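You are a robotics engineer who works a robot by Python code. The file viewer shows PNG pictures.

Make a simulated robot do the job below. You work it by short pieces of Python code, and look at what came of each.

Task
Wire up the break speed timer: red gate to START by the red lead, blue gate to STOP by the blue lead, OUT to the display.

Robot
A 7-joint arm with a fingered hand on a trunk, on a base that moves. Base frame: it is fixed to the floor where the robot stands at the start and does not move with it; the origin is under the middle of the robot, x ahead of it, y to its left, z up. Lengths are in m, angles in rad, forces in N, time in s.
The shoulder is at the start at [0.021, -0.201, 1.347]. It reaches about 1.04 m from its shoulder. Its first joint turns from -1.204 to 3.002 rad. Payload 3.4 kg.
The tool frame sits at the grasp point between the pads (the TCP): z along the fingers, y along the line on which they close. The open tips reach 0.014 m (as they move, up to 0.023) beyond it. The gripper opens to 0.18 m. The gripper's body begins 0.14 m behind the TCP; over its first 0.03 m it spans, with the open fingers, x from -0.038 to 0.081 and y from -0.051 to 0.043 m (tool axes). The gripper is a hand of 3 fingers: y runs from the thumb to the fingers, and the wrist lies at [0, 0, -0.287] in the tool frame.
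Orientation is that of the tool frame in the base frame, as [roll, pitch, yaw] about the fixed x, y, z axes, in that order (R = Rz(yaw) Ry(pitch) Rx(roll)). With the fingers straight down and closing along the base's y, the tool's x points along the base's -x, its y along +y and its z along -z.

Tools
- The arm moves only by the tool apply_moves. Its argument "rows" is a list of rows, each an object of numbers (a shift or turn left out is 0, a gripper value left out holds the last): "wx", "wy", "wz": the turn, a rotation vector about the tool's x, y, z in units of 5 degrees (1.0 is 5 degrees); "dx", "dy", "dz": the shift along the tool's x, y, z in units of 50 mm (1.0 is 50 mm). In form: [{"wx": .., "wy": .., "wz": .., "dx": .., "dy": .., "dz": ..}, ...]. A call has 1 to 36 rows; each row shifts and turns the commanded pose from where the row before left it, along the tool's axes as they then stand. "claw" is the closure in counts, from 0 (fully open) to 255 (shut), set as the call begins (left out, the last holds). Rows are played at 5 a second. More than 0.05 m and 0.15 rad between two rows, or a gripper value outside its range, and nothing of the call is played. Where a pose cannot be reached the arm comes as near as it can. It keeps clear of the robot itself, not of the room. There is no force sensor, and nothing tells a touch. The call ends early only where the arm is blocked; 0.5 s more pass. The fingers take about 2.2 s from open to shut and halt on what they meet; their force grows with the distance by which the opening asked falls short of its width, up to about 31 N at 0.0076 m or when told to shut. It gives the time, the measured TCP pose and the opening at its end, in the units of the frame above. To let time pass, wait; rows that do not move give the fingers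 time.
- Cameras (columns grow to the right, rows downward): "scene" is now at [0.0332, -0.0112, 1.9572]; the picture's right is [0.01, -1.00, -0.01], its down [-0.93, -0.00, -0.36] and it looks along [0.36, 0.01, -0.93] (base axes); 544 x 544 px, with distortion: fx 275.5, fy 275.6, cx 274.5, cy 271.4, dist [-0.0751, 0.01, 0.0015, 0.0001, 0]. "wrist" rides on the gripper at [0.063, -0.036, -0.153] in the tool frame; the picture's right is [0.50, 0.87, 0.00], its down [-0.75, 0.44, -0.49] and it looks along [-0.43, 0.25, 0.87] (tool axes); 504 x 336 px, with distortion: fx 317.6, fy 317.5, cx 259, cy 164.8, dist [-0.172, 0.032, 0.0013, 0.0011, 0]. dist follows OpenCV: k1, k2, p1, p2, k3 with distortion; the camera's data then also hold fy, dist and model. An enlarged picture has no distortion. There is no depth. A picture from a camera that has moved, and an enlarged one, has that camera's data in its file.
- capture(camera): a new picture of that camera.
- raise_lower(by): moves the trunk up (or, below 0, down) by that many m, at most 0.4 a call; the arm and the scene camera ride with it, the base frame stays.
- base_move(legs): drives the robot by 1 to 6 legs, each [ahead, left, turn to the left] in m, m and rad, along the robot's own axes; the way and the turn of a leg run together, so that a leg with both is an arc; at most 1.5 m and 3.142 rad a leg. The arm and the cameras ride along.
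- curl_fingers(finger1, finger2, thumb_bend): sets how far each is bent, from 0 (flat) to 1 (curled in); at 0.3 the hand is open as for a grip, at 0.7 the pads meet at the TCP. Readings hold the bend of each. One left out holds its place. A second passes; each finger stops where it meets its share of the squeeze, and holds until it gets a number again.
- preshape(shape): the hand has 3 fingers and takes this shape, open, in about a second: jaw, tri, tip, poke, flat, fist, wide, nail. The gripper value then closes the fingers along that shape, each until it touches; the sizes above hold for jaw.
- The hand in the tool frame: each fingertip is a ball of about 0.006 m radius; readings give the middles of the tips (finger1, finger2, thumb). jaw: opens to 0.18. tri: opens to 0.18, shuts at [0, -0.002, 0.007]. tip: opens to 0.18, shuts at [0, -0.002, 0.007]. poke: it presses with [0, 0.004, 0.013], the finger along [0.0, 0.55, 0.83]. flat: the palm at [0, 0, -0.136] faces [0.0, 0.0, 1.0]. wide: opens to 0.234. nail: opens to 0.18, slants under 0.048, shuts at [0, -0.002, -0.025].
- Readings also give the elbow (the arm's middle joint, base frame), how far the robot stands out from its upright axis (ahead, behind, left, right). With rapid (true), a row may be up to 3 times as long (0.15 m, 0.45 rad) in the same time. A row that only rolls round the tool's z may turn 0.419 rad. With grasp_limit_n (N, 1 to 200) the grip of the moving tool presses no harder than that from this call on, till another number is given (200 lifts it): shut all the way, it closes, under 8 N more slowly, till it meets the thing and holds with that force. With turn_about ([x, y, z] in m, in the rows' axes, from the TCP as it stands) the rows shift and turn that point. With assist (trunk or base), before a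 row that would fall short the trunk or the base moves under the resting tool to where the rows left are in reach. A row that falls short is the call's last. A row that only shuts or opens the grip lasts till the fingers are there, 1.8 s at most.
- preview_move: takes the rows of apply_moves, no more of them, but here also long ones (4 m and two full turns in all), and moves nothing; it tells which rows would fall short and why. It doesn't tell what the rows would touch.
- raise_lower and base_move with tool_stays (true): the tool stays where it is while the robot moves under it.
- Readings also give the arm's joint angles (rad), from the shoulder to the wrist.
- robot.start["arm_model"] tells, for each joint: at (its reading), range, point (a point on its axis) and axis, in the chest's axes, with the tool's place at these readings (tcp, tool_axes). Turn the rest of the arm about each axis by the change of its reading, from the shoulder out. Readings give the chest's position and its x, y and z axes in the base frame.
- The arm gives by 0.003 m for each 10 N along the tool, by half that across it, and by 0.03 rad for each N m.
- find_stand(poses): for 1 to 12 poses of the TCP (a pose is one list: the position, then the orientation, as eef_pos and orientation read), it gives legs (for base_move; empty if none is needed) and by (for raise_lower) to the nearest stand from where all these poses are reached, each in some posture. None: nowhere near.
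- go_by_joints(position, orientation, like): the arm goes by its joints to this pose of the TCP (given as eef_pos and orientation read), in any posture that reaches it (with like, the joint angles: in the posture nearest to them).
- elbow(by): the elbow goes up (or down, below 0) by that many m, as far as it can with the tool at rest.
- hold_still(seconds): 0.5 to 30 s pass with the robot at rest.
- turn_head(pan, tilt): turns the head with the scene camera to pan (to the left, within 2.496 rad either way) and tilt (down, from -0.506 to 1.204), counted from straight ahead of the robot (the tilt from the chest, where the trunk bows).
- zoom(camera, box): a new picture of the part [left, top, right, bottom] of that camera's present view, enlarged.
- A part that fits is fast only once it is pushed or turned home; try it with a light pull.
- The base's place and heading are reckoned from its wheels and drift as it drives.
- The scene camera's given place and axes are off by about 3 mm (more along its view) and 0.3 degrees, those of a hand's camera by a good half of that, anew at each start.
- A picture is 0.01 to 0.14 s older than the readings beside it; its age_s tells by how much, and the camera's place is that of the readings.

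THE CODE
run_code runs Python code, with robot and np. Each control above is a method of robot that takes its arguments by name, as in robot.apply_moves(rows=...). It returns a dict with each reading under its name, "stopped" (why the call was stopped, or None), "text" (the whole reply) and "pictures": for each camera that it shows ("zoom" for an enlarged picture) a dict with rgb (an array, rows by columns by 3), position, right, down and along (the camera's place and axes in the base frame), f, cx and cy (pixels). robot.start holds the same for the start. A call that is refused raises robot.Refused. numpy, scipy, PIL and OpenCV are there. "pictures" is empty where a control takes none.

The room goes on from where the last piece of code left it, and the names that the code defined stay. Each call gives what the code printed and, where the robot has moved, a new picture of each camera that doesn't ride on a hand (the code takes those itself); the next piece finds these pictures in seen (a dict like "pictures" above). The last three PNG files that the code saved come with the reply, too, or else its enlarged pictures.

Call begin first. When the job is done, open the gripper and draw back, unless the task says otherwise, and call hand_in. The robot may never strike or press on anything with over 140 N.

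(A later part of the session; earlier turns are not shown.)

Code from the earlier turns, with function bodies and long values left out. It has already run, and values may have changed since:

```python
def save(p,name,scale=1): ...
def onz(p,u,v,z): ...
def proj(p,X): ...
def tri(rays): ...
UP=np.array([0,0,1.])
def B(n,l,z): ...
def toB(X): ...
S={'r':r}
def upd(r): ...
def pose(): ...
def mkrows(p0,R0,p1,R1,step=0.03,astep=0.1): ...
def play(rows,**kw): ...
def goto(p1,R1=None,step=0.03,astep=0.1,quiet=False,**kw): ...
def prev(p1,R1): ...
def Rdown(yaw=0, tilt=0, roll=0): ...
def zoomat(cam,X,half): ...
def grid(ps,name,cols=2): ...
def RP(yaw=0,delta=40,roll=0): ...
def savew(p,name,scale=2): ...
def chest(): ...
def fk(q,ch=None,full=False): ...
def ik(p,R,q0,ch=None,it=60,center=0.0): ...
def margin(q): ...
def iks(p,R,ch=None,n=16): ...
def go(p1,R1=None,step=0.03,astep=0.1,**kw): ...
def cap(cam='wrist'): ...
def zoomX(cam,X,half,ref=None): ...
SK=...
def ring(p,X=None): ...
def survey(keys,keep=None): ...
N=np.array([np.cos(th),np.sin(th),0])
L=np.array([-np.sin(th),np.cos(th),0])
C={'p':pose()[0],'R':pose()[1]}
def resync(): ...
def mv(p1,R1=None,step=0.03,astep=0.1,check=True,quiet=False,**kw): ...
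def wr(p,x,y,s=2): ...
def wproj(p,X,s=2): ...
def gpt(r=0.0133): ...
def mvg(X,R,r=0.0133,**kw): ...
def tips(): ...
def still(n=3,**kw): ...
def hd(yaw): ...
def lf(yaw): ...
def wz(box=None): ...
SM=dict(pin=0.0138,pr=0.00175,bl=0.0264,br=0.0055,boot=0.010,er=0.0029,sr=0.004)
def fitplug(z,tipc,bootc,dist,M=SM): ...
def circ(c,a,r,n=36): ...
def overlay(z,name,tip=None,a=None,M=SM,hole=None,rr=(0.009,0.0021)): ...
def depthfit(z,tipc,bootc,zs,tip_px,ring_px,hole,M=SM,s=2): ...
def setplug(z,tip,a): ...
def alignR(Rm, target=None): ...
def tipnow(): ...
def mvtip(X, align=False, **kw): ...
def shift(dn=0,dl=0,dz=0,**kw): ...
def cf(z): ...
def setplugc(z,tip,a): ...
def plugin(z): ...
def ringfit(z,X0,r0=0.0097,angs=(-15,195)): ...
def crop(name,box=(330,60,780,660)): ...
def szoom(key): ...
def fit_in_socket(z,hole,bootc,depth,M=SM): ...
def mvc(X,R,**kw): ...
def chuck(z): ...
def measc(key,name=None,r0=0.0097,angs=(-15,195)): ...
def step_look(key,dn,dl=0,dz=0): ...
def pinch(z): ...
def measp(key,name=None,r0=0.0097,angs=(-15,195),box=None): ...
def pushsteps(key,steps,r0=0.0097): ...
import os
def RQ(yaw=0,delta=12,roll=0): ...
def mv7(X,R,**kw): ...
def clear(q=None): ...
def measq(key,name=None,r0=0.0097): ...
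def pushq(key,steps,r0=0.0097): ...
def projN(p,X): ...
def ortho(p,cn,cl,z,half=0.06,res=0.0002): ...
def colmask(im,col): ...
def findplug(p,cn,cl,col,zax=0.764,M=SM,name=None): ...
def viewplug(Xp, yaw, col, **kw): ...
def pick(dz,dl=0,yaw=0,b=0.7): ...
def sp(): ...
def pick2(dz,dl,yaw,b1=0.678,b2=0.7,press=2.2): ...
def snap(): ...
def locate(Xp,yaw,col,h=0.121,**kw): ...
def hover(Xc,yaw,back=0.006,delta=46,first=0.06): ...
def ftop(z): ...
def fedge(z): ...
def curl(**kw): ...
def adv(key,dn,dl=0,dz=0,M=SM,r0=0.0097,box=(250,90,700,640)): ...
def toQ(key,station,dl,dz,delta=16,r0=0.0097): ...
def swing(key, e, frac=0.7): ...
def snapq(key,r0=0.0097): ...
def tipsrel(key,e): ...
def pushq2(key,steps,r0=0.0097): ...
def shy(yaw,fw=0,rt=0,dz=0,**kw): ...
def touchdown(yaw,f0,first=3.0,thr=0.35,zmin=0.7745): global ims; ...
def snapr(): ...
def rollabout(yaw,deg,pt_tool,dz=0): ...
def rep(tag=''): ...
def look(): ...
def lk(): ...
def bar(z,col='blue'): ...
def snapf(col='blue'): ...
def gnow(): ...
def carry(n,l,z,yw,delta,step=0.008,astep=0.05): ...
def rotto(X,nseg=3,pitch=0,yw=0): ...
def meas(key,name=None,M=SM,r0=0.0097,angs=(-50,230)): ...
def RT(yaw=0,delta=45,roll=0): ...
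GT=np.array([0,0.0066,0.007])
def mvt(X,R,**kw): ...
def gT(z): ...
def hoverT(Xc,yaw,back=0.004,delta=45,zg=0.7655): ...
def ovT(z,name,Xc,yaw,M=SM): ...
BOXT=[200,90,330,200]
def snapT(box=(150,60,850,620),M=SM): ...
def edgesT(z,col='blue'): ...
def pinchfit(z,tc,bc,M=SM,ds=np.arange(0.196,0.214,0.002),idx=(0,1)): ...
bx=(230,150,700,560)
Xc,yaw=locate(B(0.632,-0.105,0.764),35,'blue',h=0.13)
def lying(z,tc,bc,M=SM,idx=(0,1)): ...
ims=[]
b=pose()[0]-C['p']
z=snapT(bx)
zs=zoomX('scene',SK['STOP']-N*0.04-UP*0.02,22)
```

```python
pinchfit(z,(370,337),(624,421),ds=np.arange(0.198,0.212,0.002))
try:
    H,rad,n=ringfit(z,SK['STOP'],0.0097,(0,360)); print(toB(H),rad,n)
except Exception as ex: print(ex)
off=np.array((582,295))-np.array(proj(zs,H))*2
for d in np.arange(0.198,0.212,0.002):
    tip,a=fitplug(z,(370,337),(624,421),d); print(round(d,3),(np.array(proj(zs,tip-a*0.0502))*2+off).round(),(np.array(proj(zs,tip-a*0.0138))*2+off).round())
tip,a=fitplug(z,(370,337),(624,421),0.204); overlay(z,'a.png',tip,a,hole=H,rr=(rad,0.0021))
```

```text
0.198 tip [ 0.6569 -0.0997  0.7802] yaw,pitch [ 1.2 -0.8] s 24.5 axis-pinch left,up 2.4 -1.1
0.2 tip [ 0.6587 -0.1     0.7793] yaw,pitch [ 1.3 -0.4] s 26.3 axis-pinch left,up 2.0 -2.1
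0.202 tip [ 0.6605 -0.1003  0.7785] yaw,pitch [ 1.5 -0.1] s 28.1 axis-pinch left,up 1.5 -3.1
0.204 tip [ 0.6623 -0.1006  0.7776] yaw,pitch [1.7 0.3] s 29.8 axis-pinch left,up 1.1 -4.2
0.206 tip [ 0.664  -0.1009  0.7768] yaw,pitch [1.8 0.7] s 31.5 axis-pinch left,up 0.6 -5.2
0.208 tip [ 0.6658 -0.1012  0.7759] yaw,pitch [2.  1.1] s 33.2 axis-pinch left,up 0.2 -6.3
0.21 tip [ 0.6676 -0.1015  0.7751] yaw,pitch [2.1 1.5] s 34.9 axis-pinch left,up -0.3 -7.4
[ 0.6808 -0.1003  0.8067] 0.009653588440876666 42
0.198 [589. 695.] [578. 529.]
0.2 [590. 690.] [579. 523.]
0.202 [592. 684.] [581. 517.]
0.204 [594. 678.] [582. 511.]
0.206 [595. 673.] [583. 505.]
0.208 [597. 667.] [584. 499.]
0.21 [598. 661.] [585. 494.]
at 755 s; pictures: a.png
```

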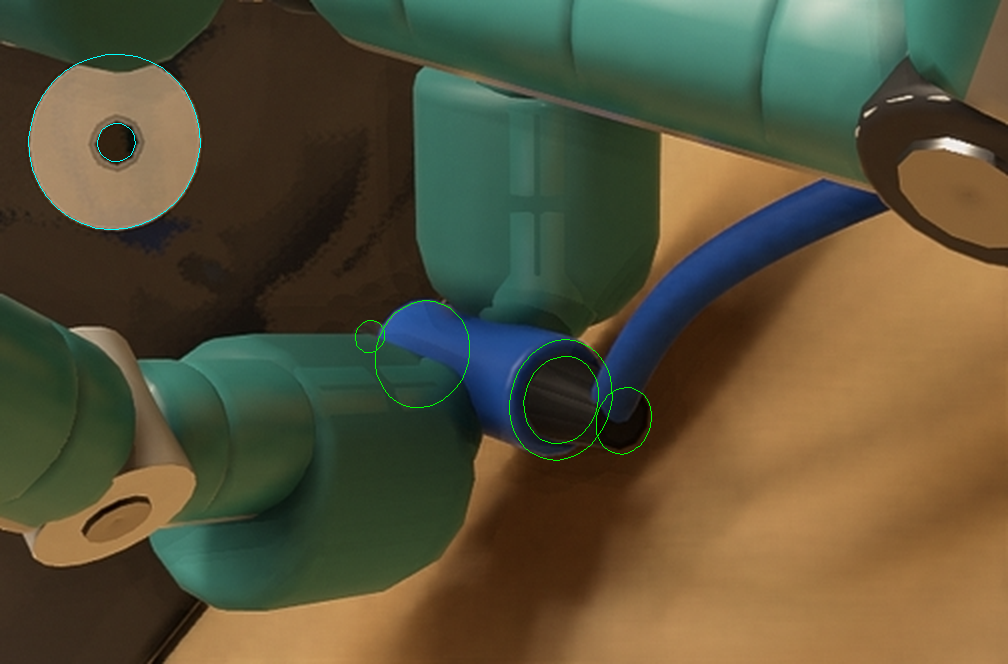

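```python
setplugc(z,tip,a)
def meas(key,name=None,M=SM,r0=0.0097,angs=(0,360),box=None):
    z=wz(box or BOXT); tip,a=plugin(z); X,rad,n=ringfit(z,SK[key],r0,angs)
    e=toB(X-tip)*1000; z['H']=X
    print('hole - tip (n,l,z) mm',e.round(2),'ring r',round(rad*1000,2),n,'plug yaw,pitch',np.degrees([np.arctan2(a@L,a@N),np.arcsin(a[2])]).round(2),S['r']['fingertips'][:2])
    if name: overlay(z,name,tip,a,M,hole=X,rr=(rad,0.0021))
    return e,z
rotto(H-N*0.008,2)
e,z=meas('STOP','a.png')
```

```text
tip [ 0.6623 -0.1006  0.7776] yaw,pitch [1.65 0.32] tool [-0.0056  0.0246  0.0301] [-0.1652  0.7036  0.6911]
at [ 0.6353 -0.0999  0.8117] err mm [-0.9  6.4  0.4] ang [ 0.31 -0.11  0.44] q [ 0.44  0.58 -1.11  1.72 -0.03 -0.95  1.08] w 0.0509
hole - tip (n,l,z) mm [ 7.57 -0.04 -0.38] ring r 9.66 23 plug yaw,pitch [0.22 0.27] [[0.0089, 0.0071, 0.0079], [-0.0097, 0.0036, 0.0064]]
at 757 s; pictures: scene, a.png
```

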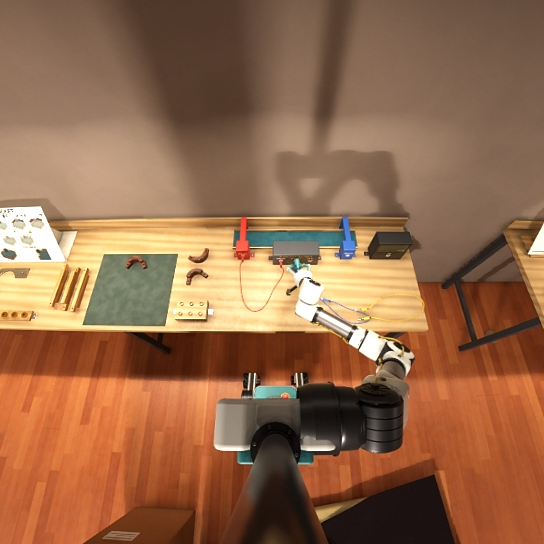

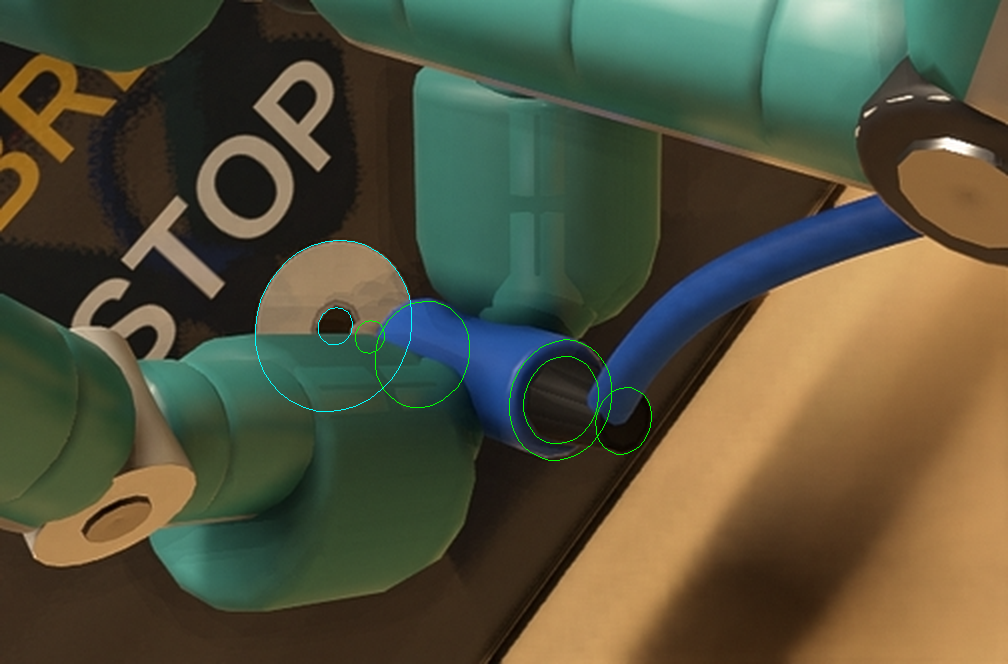

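```python
def adv(key,dn,dl=0,dz=0,M=SM,r0=0.0097,box=(230,170,700,560)):
    shift(dn,dl,dz,quiet=True); e,z=meas(key,'t.png',M,r0); ims.append(crop('t.png',box)); os.remove('t.png'); print('    lag',(toB(pose()[0]-C['p'])*1000).round(1)); return e
ims=[]
e=adv('STOP',5,0,-0.4)
e=adv('STOP',1.8,np.clip(e[1],-1,1),np.clip(e[2],-1,1))
e=adv('STOP',2.0,np.clip(e[1],-1,1)*0.7,np.clip(e[2],-1,1)*0.7)
e=adv('STOP',2.0,np.clip(e[1],-1,1)*0.5,np.clip(e[2],-1,1)*0.5)
grid(ims,'a.png',4)
```

```text
hole - tip (n,l,z) mm [2.81 0.06 0.1 ] ring r 9.66 22 plug yaw,pitch [0.22 0.09] [[0.0089, 0.0071, 0.0079], [-0.0097, 0.0036, 0.0064]]
    lag [-1.6  5.5 -0.3]
hole - tip (n,l,z) mm [0.08 0.1  0.8 ] ring r 9.59 22 plug yaw,pitch [0.26 0.18] [[0.0089, 0.0071, 0.0079], [-0.0097, 0.0036, 0.0064]]
    lag [-1.7  6.1 -2.1]
hole - tip (n,l,z) mm [-0.97 -0.25 -0.2 ] ring r 9.44 20 plug yaw,pitch [0.16 0.14] [[0.0089, 0.0071, 0.0079], [-0.0097, 0.0036, 0.0064]]
    lag [-1.5  5.3 -1.4]
hole - tip (n,l,z) mm [-4.59 -0.13  0.09] ring r 9.45 15 plug yaw,pitch [0.18 0.23] [[0.0089, 0.0071, 0.0079], [-0.0081, 0.004, 0.0069]]
    lag [-1.6  5.9 -0.1]
at 760 s; pictures: scene, a.png
```

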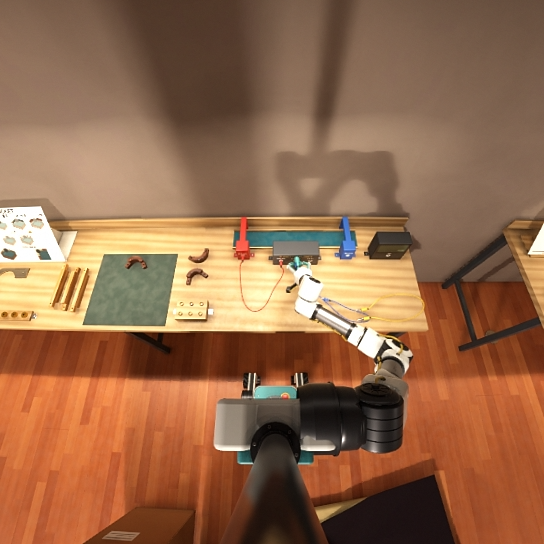

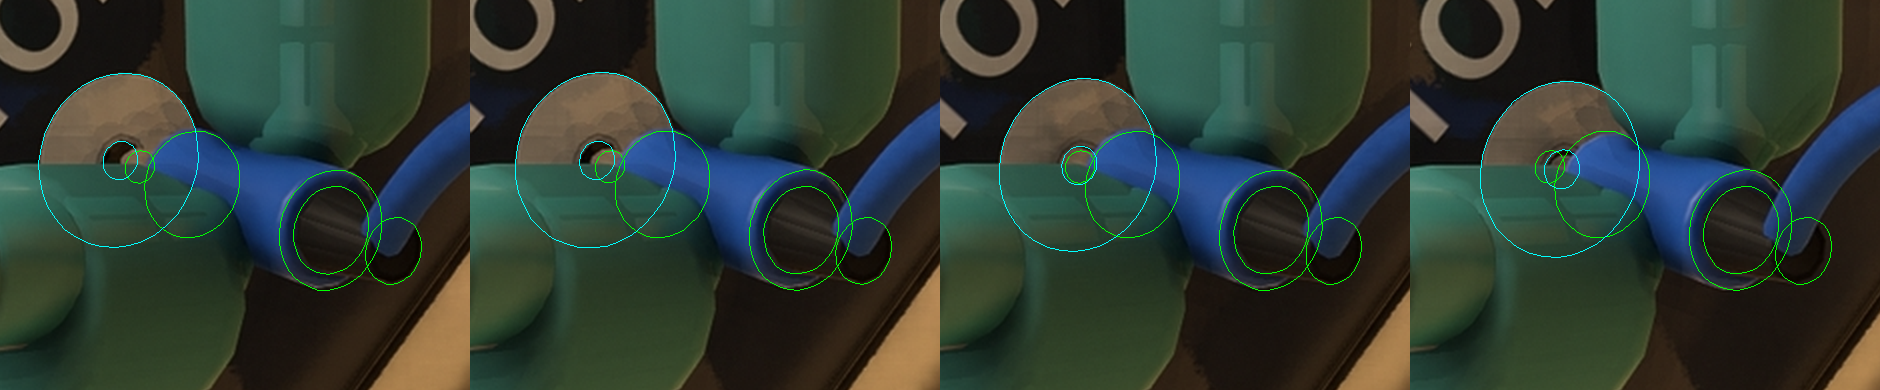

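```python
ims=[]
e=adv('STOP',1.5,0,0)
e=adv('STOP',1.5,0,0)
e=adv('STOP',1.5,0,0)
grid(ims,'a.png',3); grid([szoom('STOP')],'b.png',1)
```

```text
hole - tip (n,l,z) mm [-4.79  0.09 -0.22] ring r 9.7 15 plug yaw,pitch [0.16 0.22] [[0.0089, 0.0071, 0.0079], [-0.0081, 0.004, 0.0069]]
    lag [-2.9  5.8 -0.1]
hole - tip (n,l,z) mm [-5.44 -0.44 -0.78] ring r 9.18 17 plug yaw,pitch [0.28 0.18] [[0.0101, 0.006, 0.0081], [-0.0073, 0.0029, 0.0069]]
    lag [-3.6  5.7 -0.4]
hole - tip (n,l,z) mm [-6.46  1.4  -0.68] ring r 9.43 6 plug yaw,pitch [0.23 0.13] [[0.0101, 0.006, 0.0081], [-0.0073, 0.0029, 0.0069]]
    lag [-3.1  5.5 -0.7]
at 763 s; pictures: scene, a.png, b.png
```

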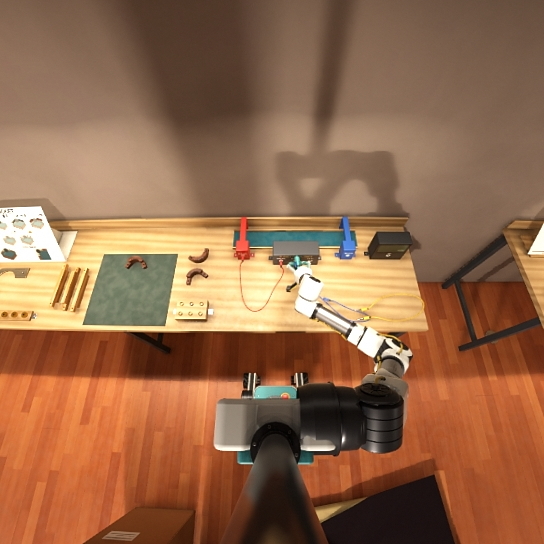

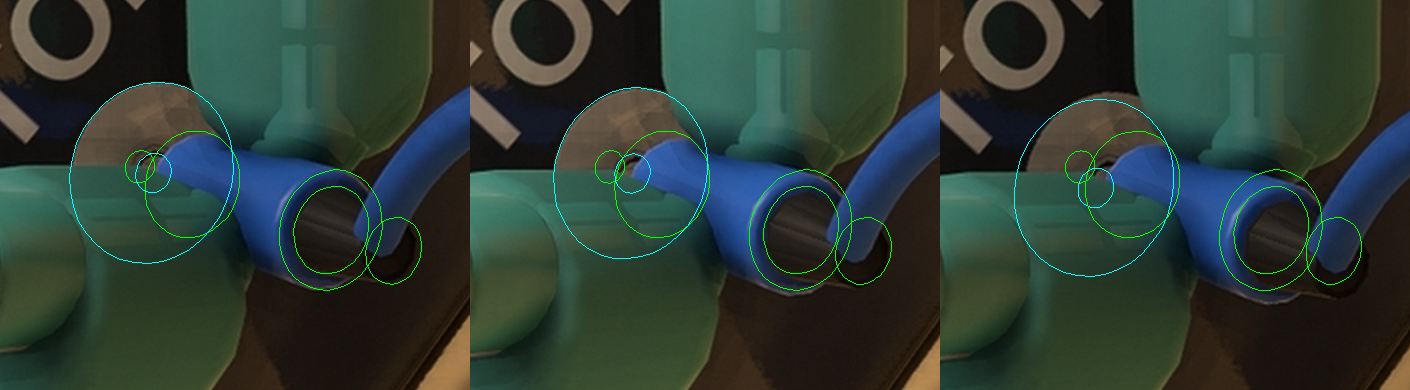

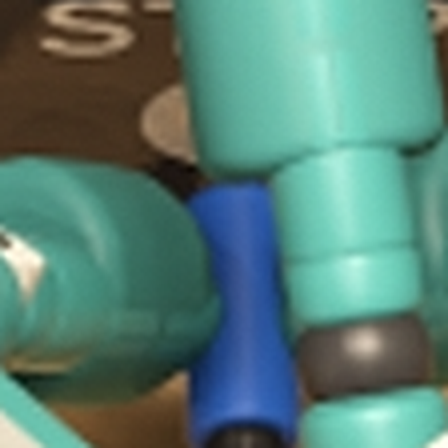

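```python
ims=[]; ims2=[]
def adv2(key,dn,dl=0,dz=0,box=(230,170,700,560),**kw):
    if dn or dl or dz: shift(dn,dl,dz,quiet=True,**kw)
    z=wz(BOXT); savew(z,'t.png'); ims.append(crop('t.png',box)); os.remove('t.png'); ims2.append(szoom(key))
    t=S['r']['fingertips']; print('lag',(toB(pose()[0]-C['p'])*1000).round(1),t[:2],'sp',round(np.linalg.norm(np.subtract(t[0],t[1]))*1000,1),'g-hole',(toB(gT(z)-SK[key])*1000).round(1)); return z
adv2('STOP',-1,0,0.5,grasp_limit_n=28)
curl(finger1=0.702,finger2=0.702); adv2('STOP',0)
adv2('STOP',2,0,0.5)
grid(ims+ims2,'a.png',3)
```

```text
lag [-1.2  5.  -0.3] [[0.0047, 0.0046, 0.006], [-0.0078, 0.0046, 0.007]] sp 12.5 g-hole [-22.1  -1.7   6.2]
lag [-1.7  4.9 -0.6] [[0.0059, 0.004, 0.0075], [-0.0065, 0.0024, 0.0071]] sp 12.5 g-hole [-22.4  -1.4   6.3]
lag [-1.6  5.5  0. ] [[0.0059, 0.004, 0.0075], [-0.0067, 0.0035, 0.0077]] sp 12.6 g-hole [-20.4  -1.    6.5]
at 767 s; pictures: scene, a.png
```

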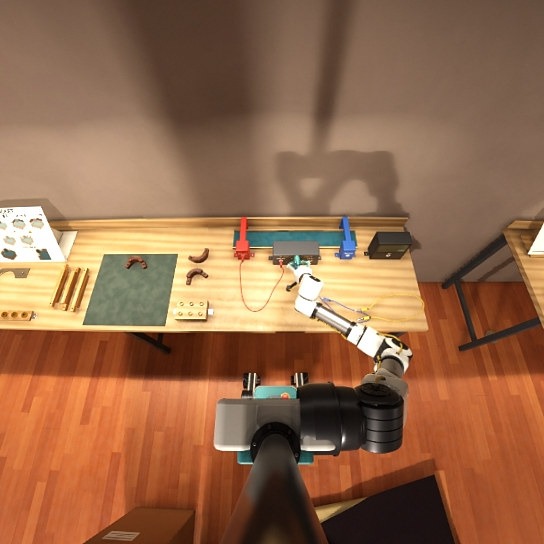

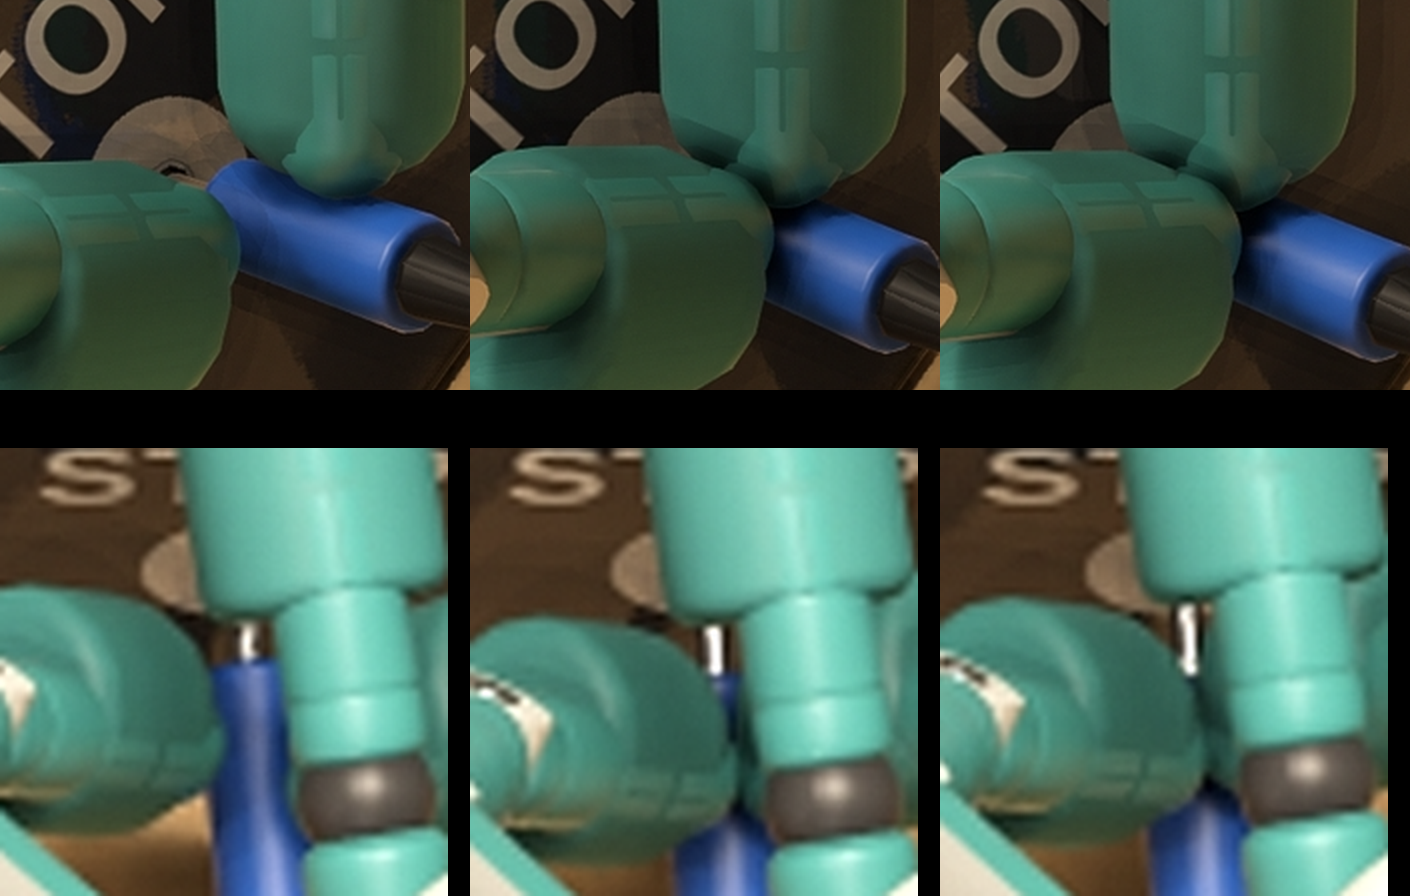

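```python
ims=[]; ims2=[]
adv2('STOP',0,0,4,box=(230,170,830,620)); adv2('STOP',-2,0,8,box=(230,170,830,620))
curl(finger1=0.642,finger2=0.642); adv2('STOP',-8,0,4,box=(230,170,830,620))
grid(ims+ims2,'a.png',3)
z=wz([160,60,340,200]); savew(z,'b.png')
```

```text
lag [-2.2  4.8 -0.9] [[0.0059, 0.004, 0.0075], [-0.0067, 0.0035, 0.0077]] sp 12.6 g-hole [-19.1  -1.1  10.6]
lag [-1.9  5.3  0.4] [[0.0059, 0.004, 0.0075], [-0.0067, 0.0035, 0.0077]] sp 12.6 g-hole [-23.5  -1.2  19.1]
lag [-1.1  5.1 -0.4] [[0.0166, 0.0103, 0.0069], [-0.0169, 0.0098, 0.0074]] sp 33.5 g-hole [-29.   -3.5  23.7]
at 771 s; pictures: scene, a.png, b.png
```

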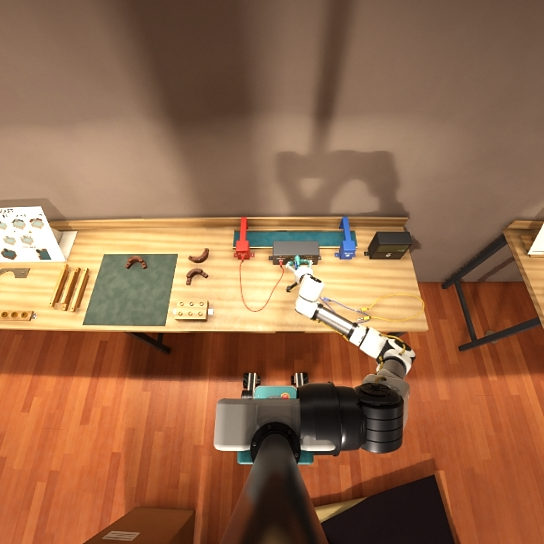

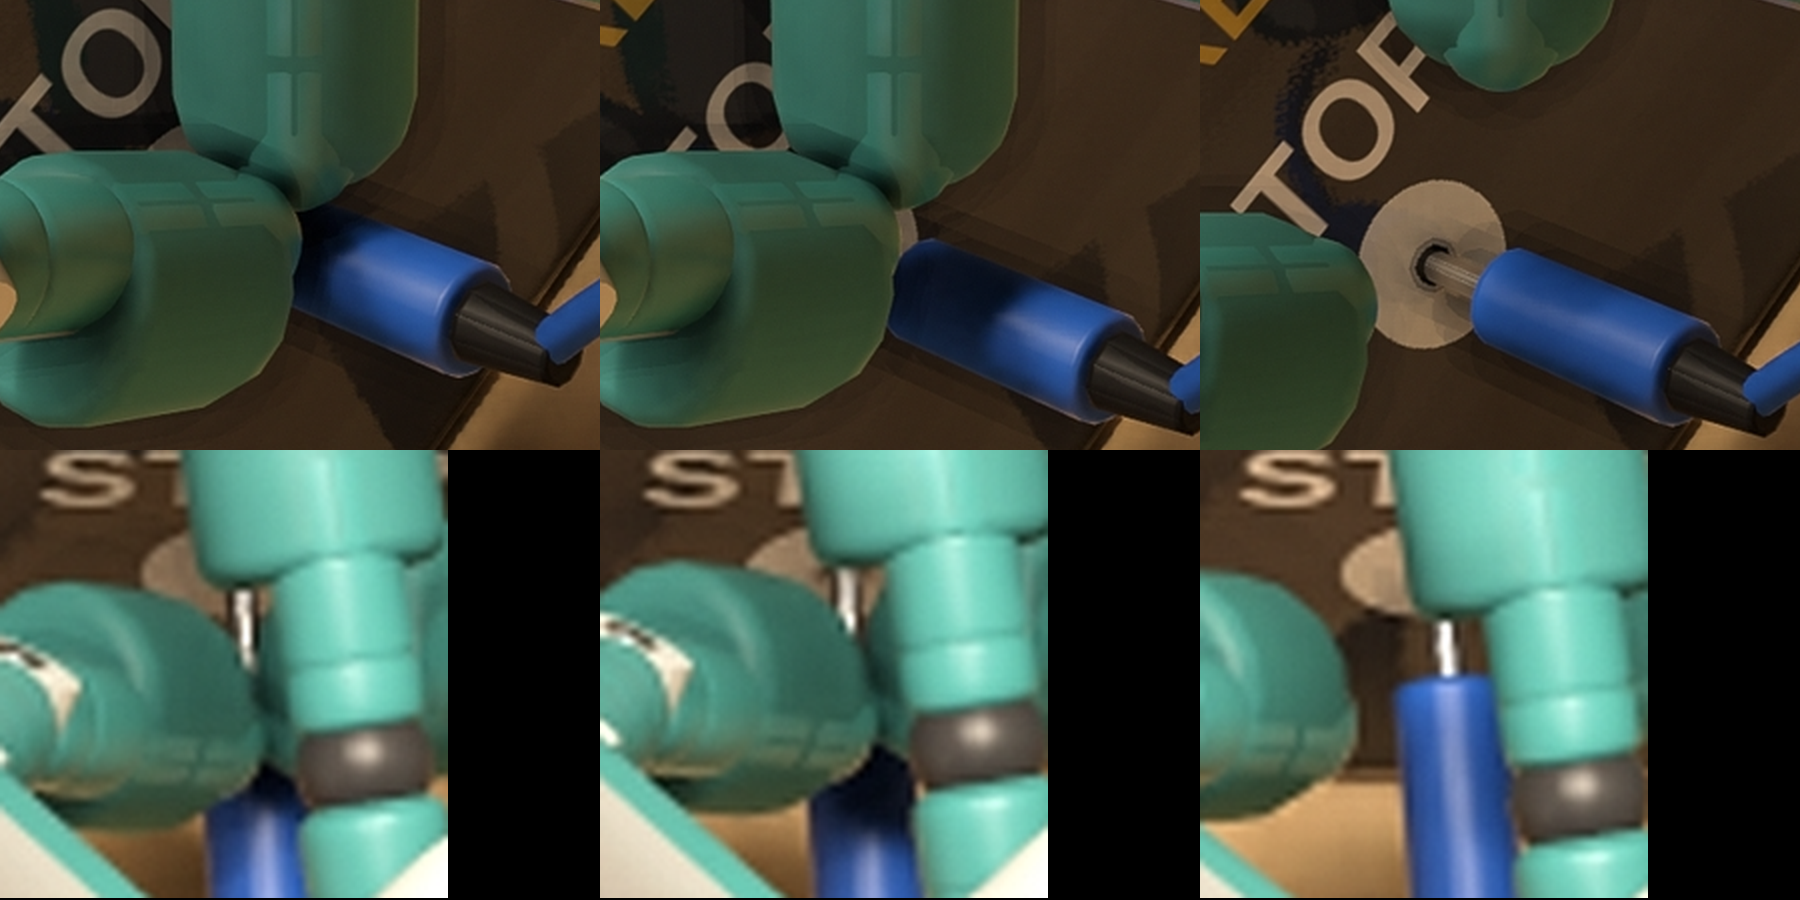

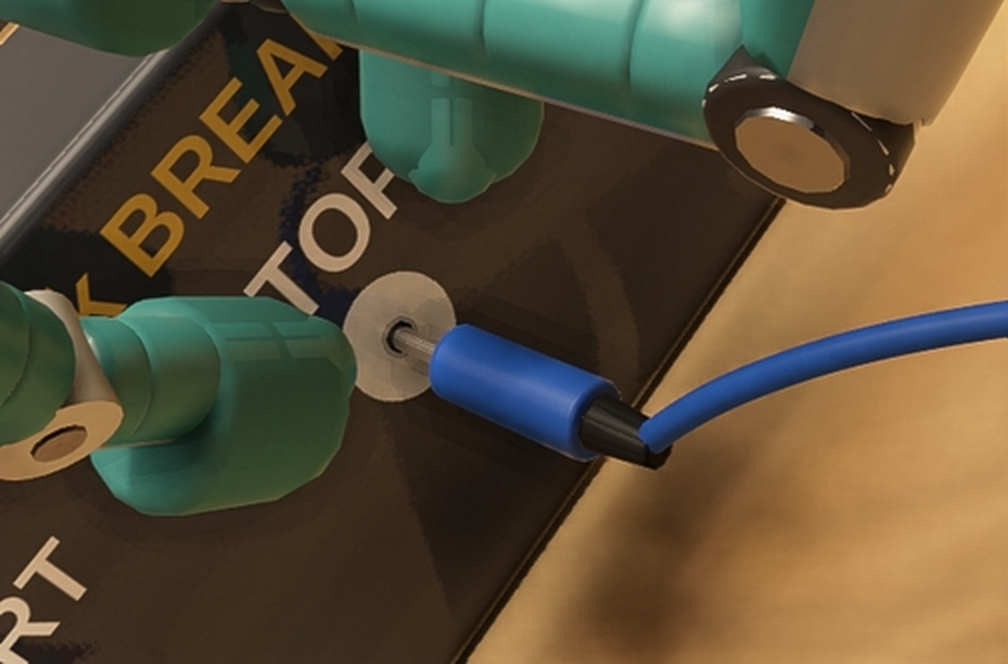

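```python
H,rad,n=ringfit(z,SK['STOP'],0.0097,(0,360)); print(toB(H),rad,n)
zs=zoomX('scene',SK['STOP']-N*0.03,22); save(zs,'c.png',2)
for dep in (0.001,0.002,0.003,0.004):
    out=fit_in_socket(z,H,(659,451),dep,SM); print(dep,out)
```

```text
[ 0.6808 -0.1019  0.8073] 0.00960409126503004 35
yaw,pitch [ 2.71 12.68]
0.001 (array([0.6376, 0.2622, 0.8075]), array([0.813 , 0.5393, 0.2195]))
yaw,pitch [ 3.25 14.37]
0.002 (array([0.6384, 0.2627, 0.8078]), array([0.8022, 0.5431, 0.2481]))
yaw,pitch [ 3.85 16.21]
0.003 (array([0.6392, 0.2633, 0.8082]), array([0.7894, 0.5467, 0.2792]))
yaw,pitch [ 4.53 18.26]
0.004 (array([0.6399, 0.2638, 0.8086]), array([0.7743, 0.5499, 0.3133]))
at 771 s; pictures: c.png
```

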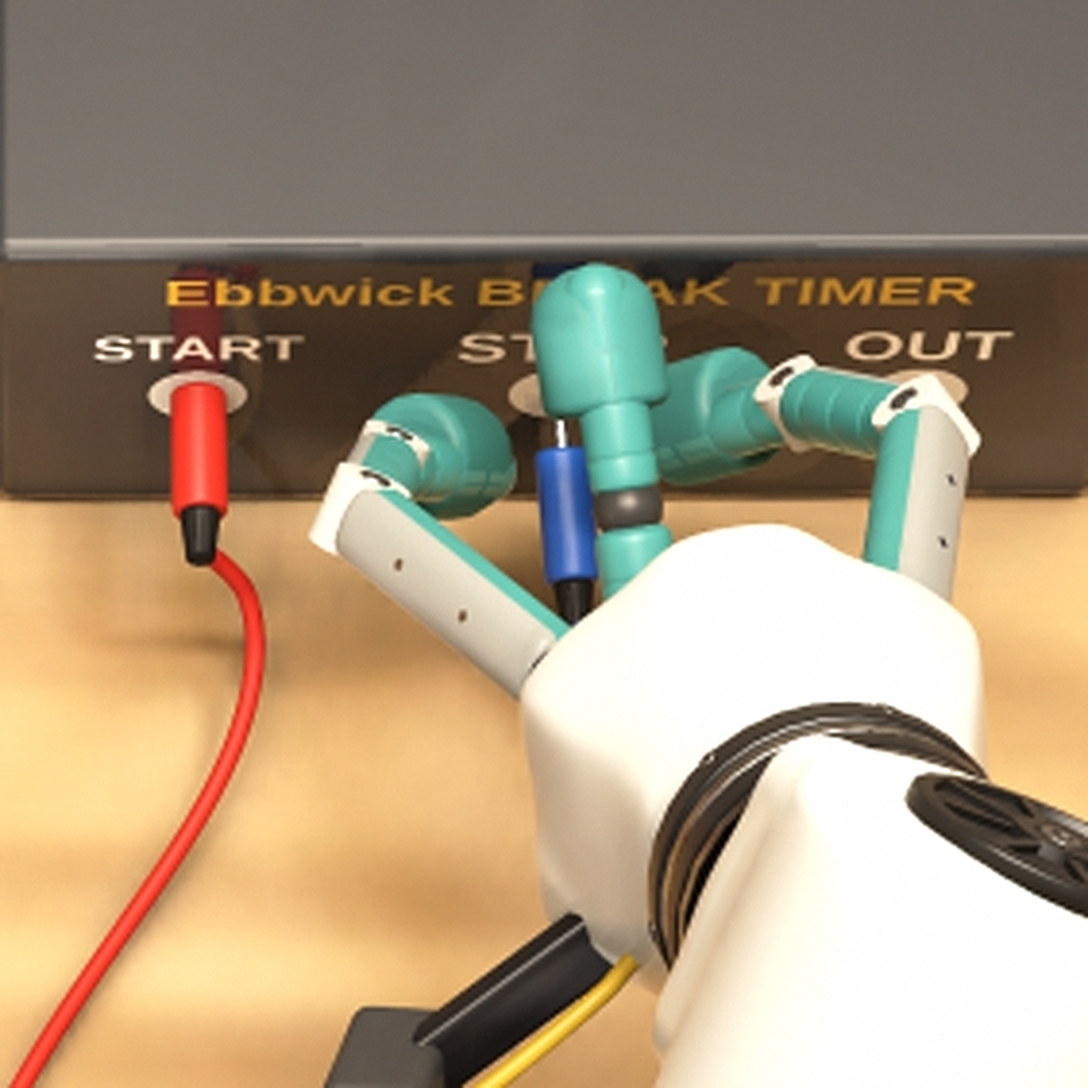

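```python
off=np.array((558,395))-np.array(proj(zs,H))*2
def sc(X): return (np.array(proj(zs,X))*2+off).round()
for dep in (0.001,0.002,0.003,0.004):
    tip,a=fit_in_socket(z,H,(659,451),dep,SM); up=UP-a*a[2]; up/=np.linalg.norm(up)
    print(dep,sc(tip-a*0.0138+up*0.005),sc(tip-a*0.0402),sc(tip-a*0.0502))
tip,a=fit_in_socket(z,H,(659,451),0.002,SM); overlay(z,'a.png',tip,a,hole=H,rr=(rad,0.0021))
```

```text
yaw,pitch [ 2.71 12.68]
0.001 [564. 451.] [571. 589.] [575. 640.]
yaw,pitch [ 3.25 14.37]
0.002 [565. 447.] [572. 586.] [576. 636.]
yaw,pitch [ 3.85 16.21]
0.003 [565. 444.] [573. 582.] [578. 632.]
yaw,pitch [ 4.53 18.26]
0.004 [565. 440.] [574. 578.] [579. 629.]
yaw,pitch [ 3.25 14.37]
at 771 s; pictures: a.png
```

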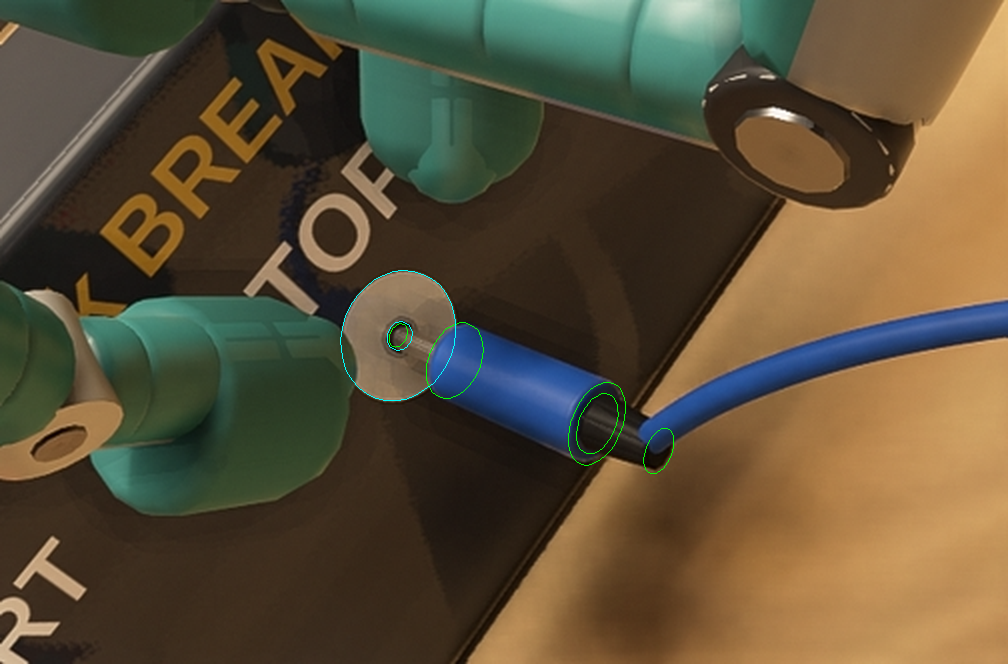

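```python
tip,a=fit_in_socket(z,H,(658,449),0.0023,SM); tip=tip-UP*0.0005; REL={'t':tip-H,'a':a}
curl(finger1=0.652,finger2=0.652); still(1,grasp_limit_n=6)
def measg(key,name=None,s=0.029,M=SM,r0=0.0097):
    z=wz(BOXT); X,rad,n=ringfit(z,SK[key],r0,(0,360)); tip=X+REL['t']; Gt=tip-REL['a']*s; e=toB(Gt-gT(z))*1000; z['H']=X
    print('target - g',e.round(2),'r',round(rad*1000,2),n,'| by reading',(toB(SK[key]+REL['t']-REL['a']*s-gT(z))*1000).round(1))
    if name: overlay(z,name,tip,REL['a'],M,hole=X,rr=(rad,))
    return e,z
Gt=tip-a*0.029; b=gT(z)-(C['p']+C['R']@GT)
mvt(Gt+UP*0.016-b,RT(3,43),step=0.006,astep=0.04,check=False)
e,z=measg('STOP'); shift(e[0],e[1],e[2]+8,quiet=True)
e,z=measg('STOP','a.png')
```

```text
yaw,pitch [ 3.49 14.41]
at [ 0.644  -0.1002  0.8139] err mm [-1.6  5.5 -0.5] ang [0.16 0.22 0.31] q [ 0.42  0.51 -1.09  1.67 -0.14 -1.01  1.18] w 0.0501
target - g [  1.17  -0.48 -16.08] r 9.66 22 | by reading [  1.2   0.3 -15.3]
target - g [-1.02  0.65 -8.1 ] r 9.65 23 | by reading [-1.   0.8 -9.7]
at 774 s; pictures: scene, a.png
```

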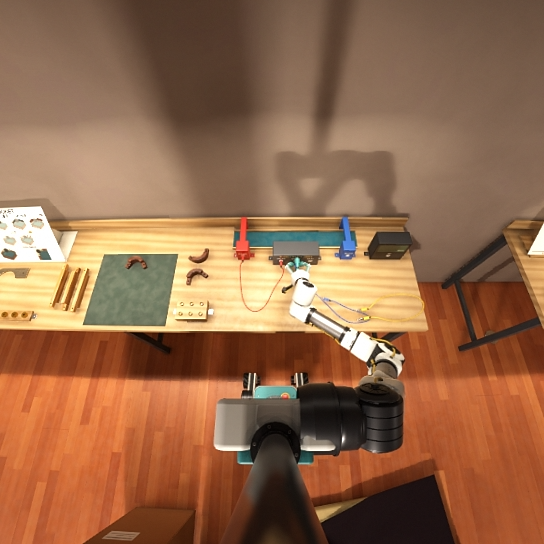

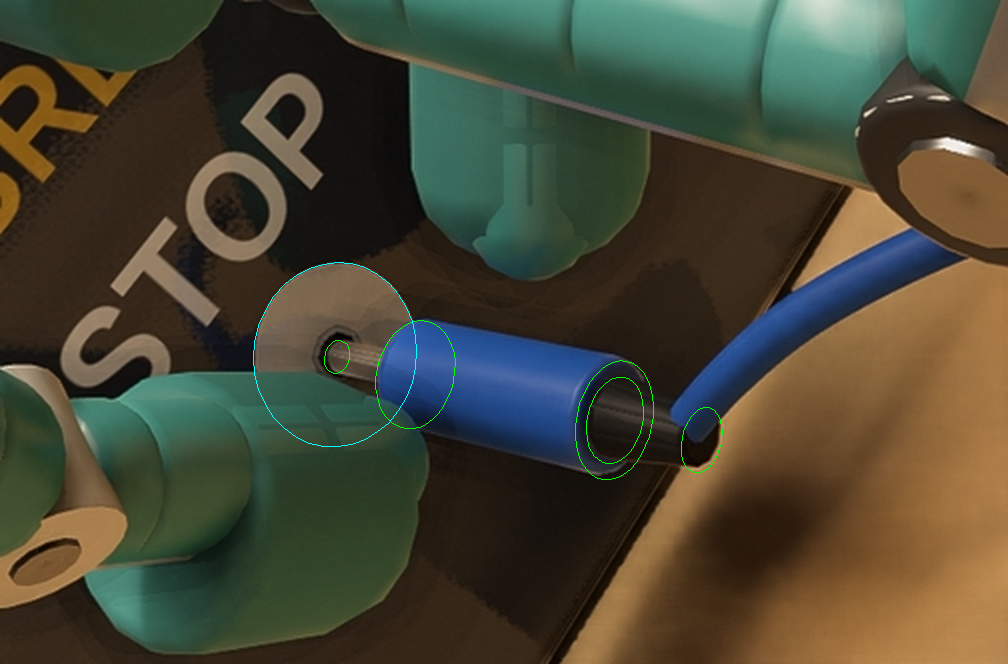

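```python
shift(-0.5,0.4,-5,quiet=True); e,z=measg('STOP')
shift(0,np.clip(e[1],-0.7,0.7),e[2]-0.2,quiet=True); e,z=measg('STOP','b.png')
```

```text
target - g [ 0.54 -0.74 -4.29] r 9.65 27 | by reading [ 0.5 -0.7 -4. ]
target - g [-0.08  0.36  1.92] r 9.61 34 | by reading [-0.1  1.3  1.9]
at 776 s; pictures: scene, b.png
```

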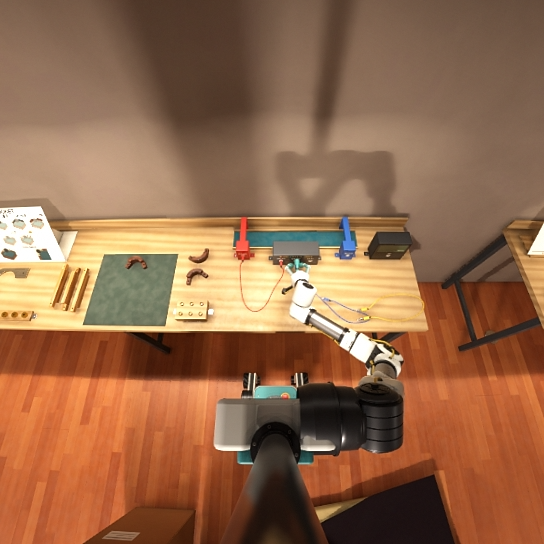

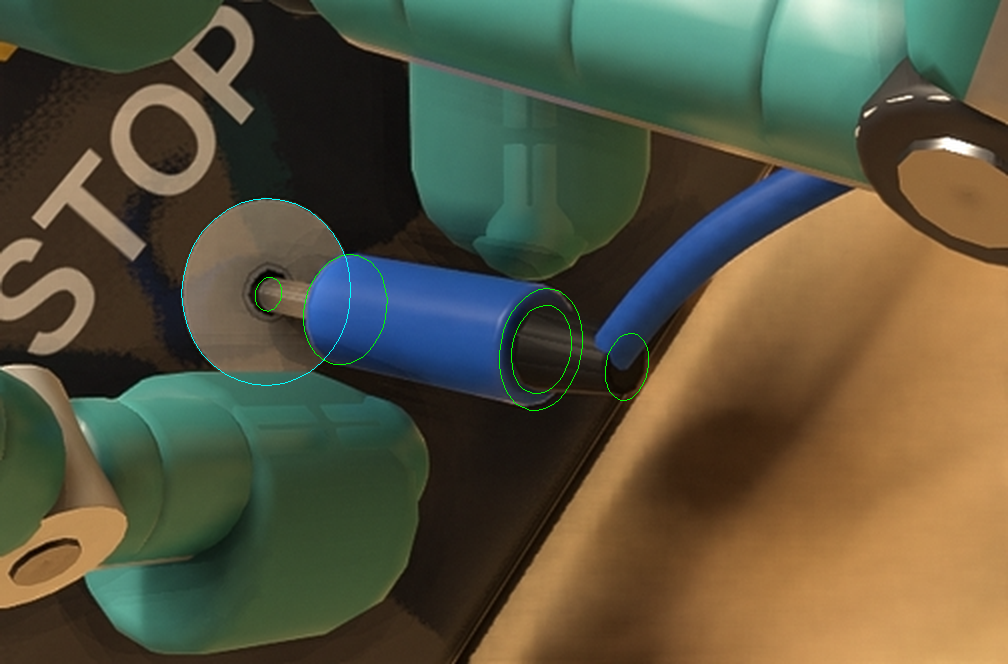

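```python
shift(0,0,1.5,quiet=True); upd(robot.hold_still(seconds=0.5)); e,z=measg('STOP')
ims=[]
if abs(e[2])<1.3:
    for b in (0.662,0.672,0.682):
        curl(finger1=b,finger2=b); z=snapT((180,150,700,560))
    grid(ims,'a.png',3)
```

```text
target - g [ 0.21  0.54 -0.41] r 9.65 29 | by reading [ 0.2  1.2 -0.6]
  cmd z 0.7984 g [ 0.6547 -0.1022  0.7995] [0.0128, 0.0077, 0.0069] [-0.0129, 0.0078, 0.0066] sp 25.7 [0.66, 0.66, 1.0]
  cmd z 0.7984 g [ 0.6547 -0.1022  0.7995] [0.012, 0.0075, 0.0069] [-0.0119, 0.0066, 0.0075] sp 23.9 [0.67, 0.67, 1.0]
  cmd z 0.7984 g [ 0.6547 -0.1022  0.7995] [0.0098, 0.0049, 0.0071] [-0.0101, 0.0056, 0.0062] sp 19.9 [0.68, 0.68, 1.0]
at 780 s; pictures: scene, a.png
```

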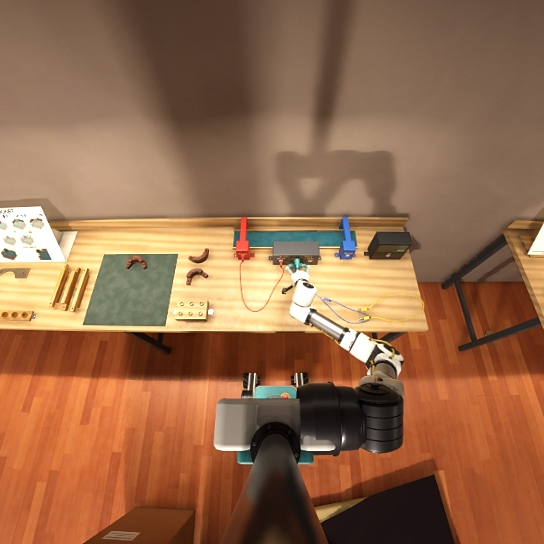

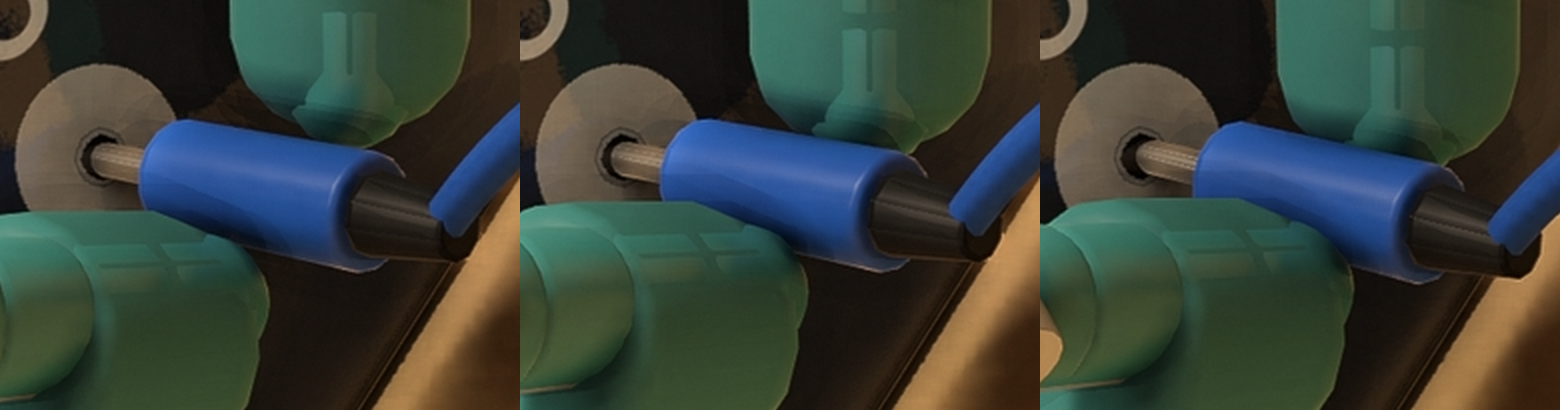

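```python
ims=[]
shift(-1.5,0,0.7,quiet=True,grasp_limit_n=18); snapT((180,150,700,560))
curl(finger1=0.692,finger2=0.692); z=snapT((180,150,700,560))
upd(robot.hold_still(seconds=1.0)); z=snapT((180,150,700,560)); grid(ims,'b.png',3); savew(z,'a.png')
zs=zoomX('scene',SK['STOP']-N*0.03,22); save(zs,'c.png',2)
```

```text
cmd z 0.7991 g [ 0.6538 -0.1017  0.7996] [0.0076, 0.005, 0.0071] [-0.0124, 0.0065, 0.0091] sp 20.2 [0.69, 0.67, 1.0]
  cmd z 0.7991 g [ 0.6539 -0.1018  0.7997] [0.0115, 0.0071, 0.0103] [-0.0076, 0.0024, 0.0069] sp 20.0 [0.66, 0.7, 1.0]
  cmd z 0.7991 g [ 0.6539 -0.1017  0.7996] [0.0115, 0.0071, 0.0103] [-0.0076, 0.0024, 0.0069] sp 20.0 [0.66, 0.7, 1.0]
at 783 s; pictures: scene, b.png, a.png, c.png
```

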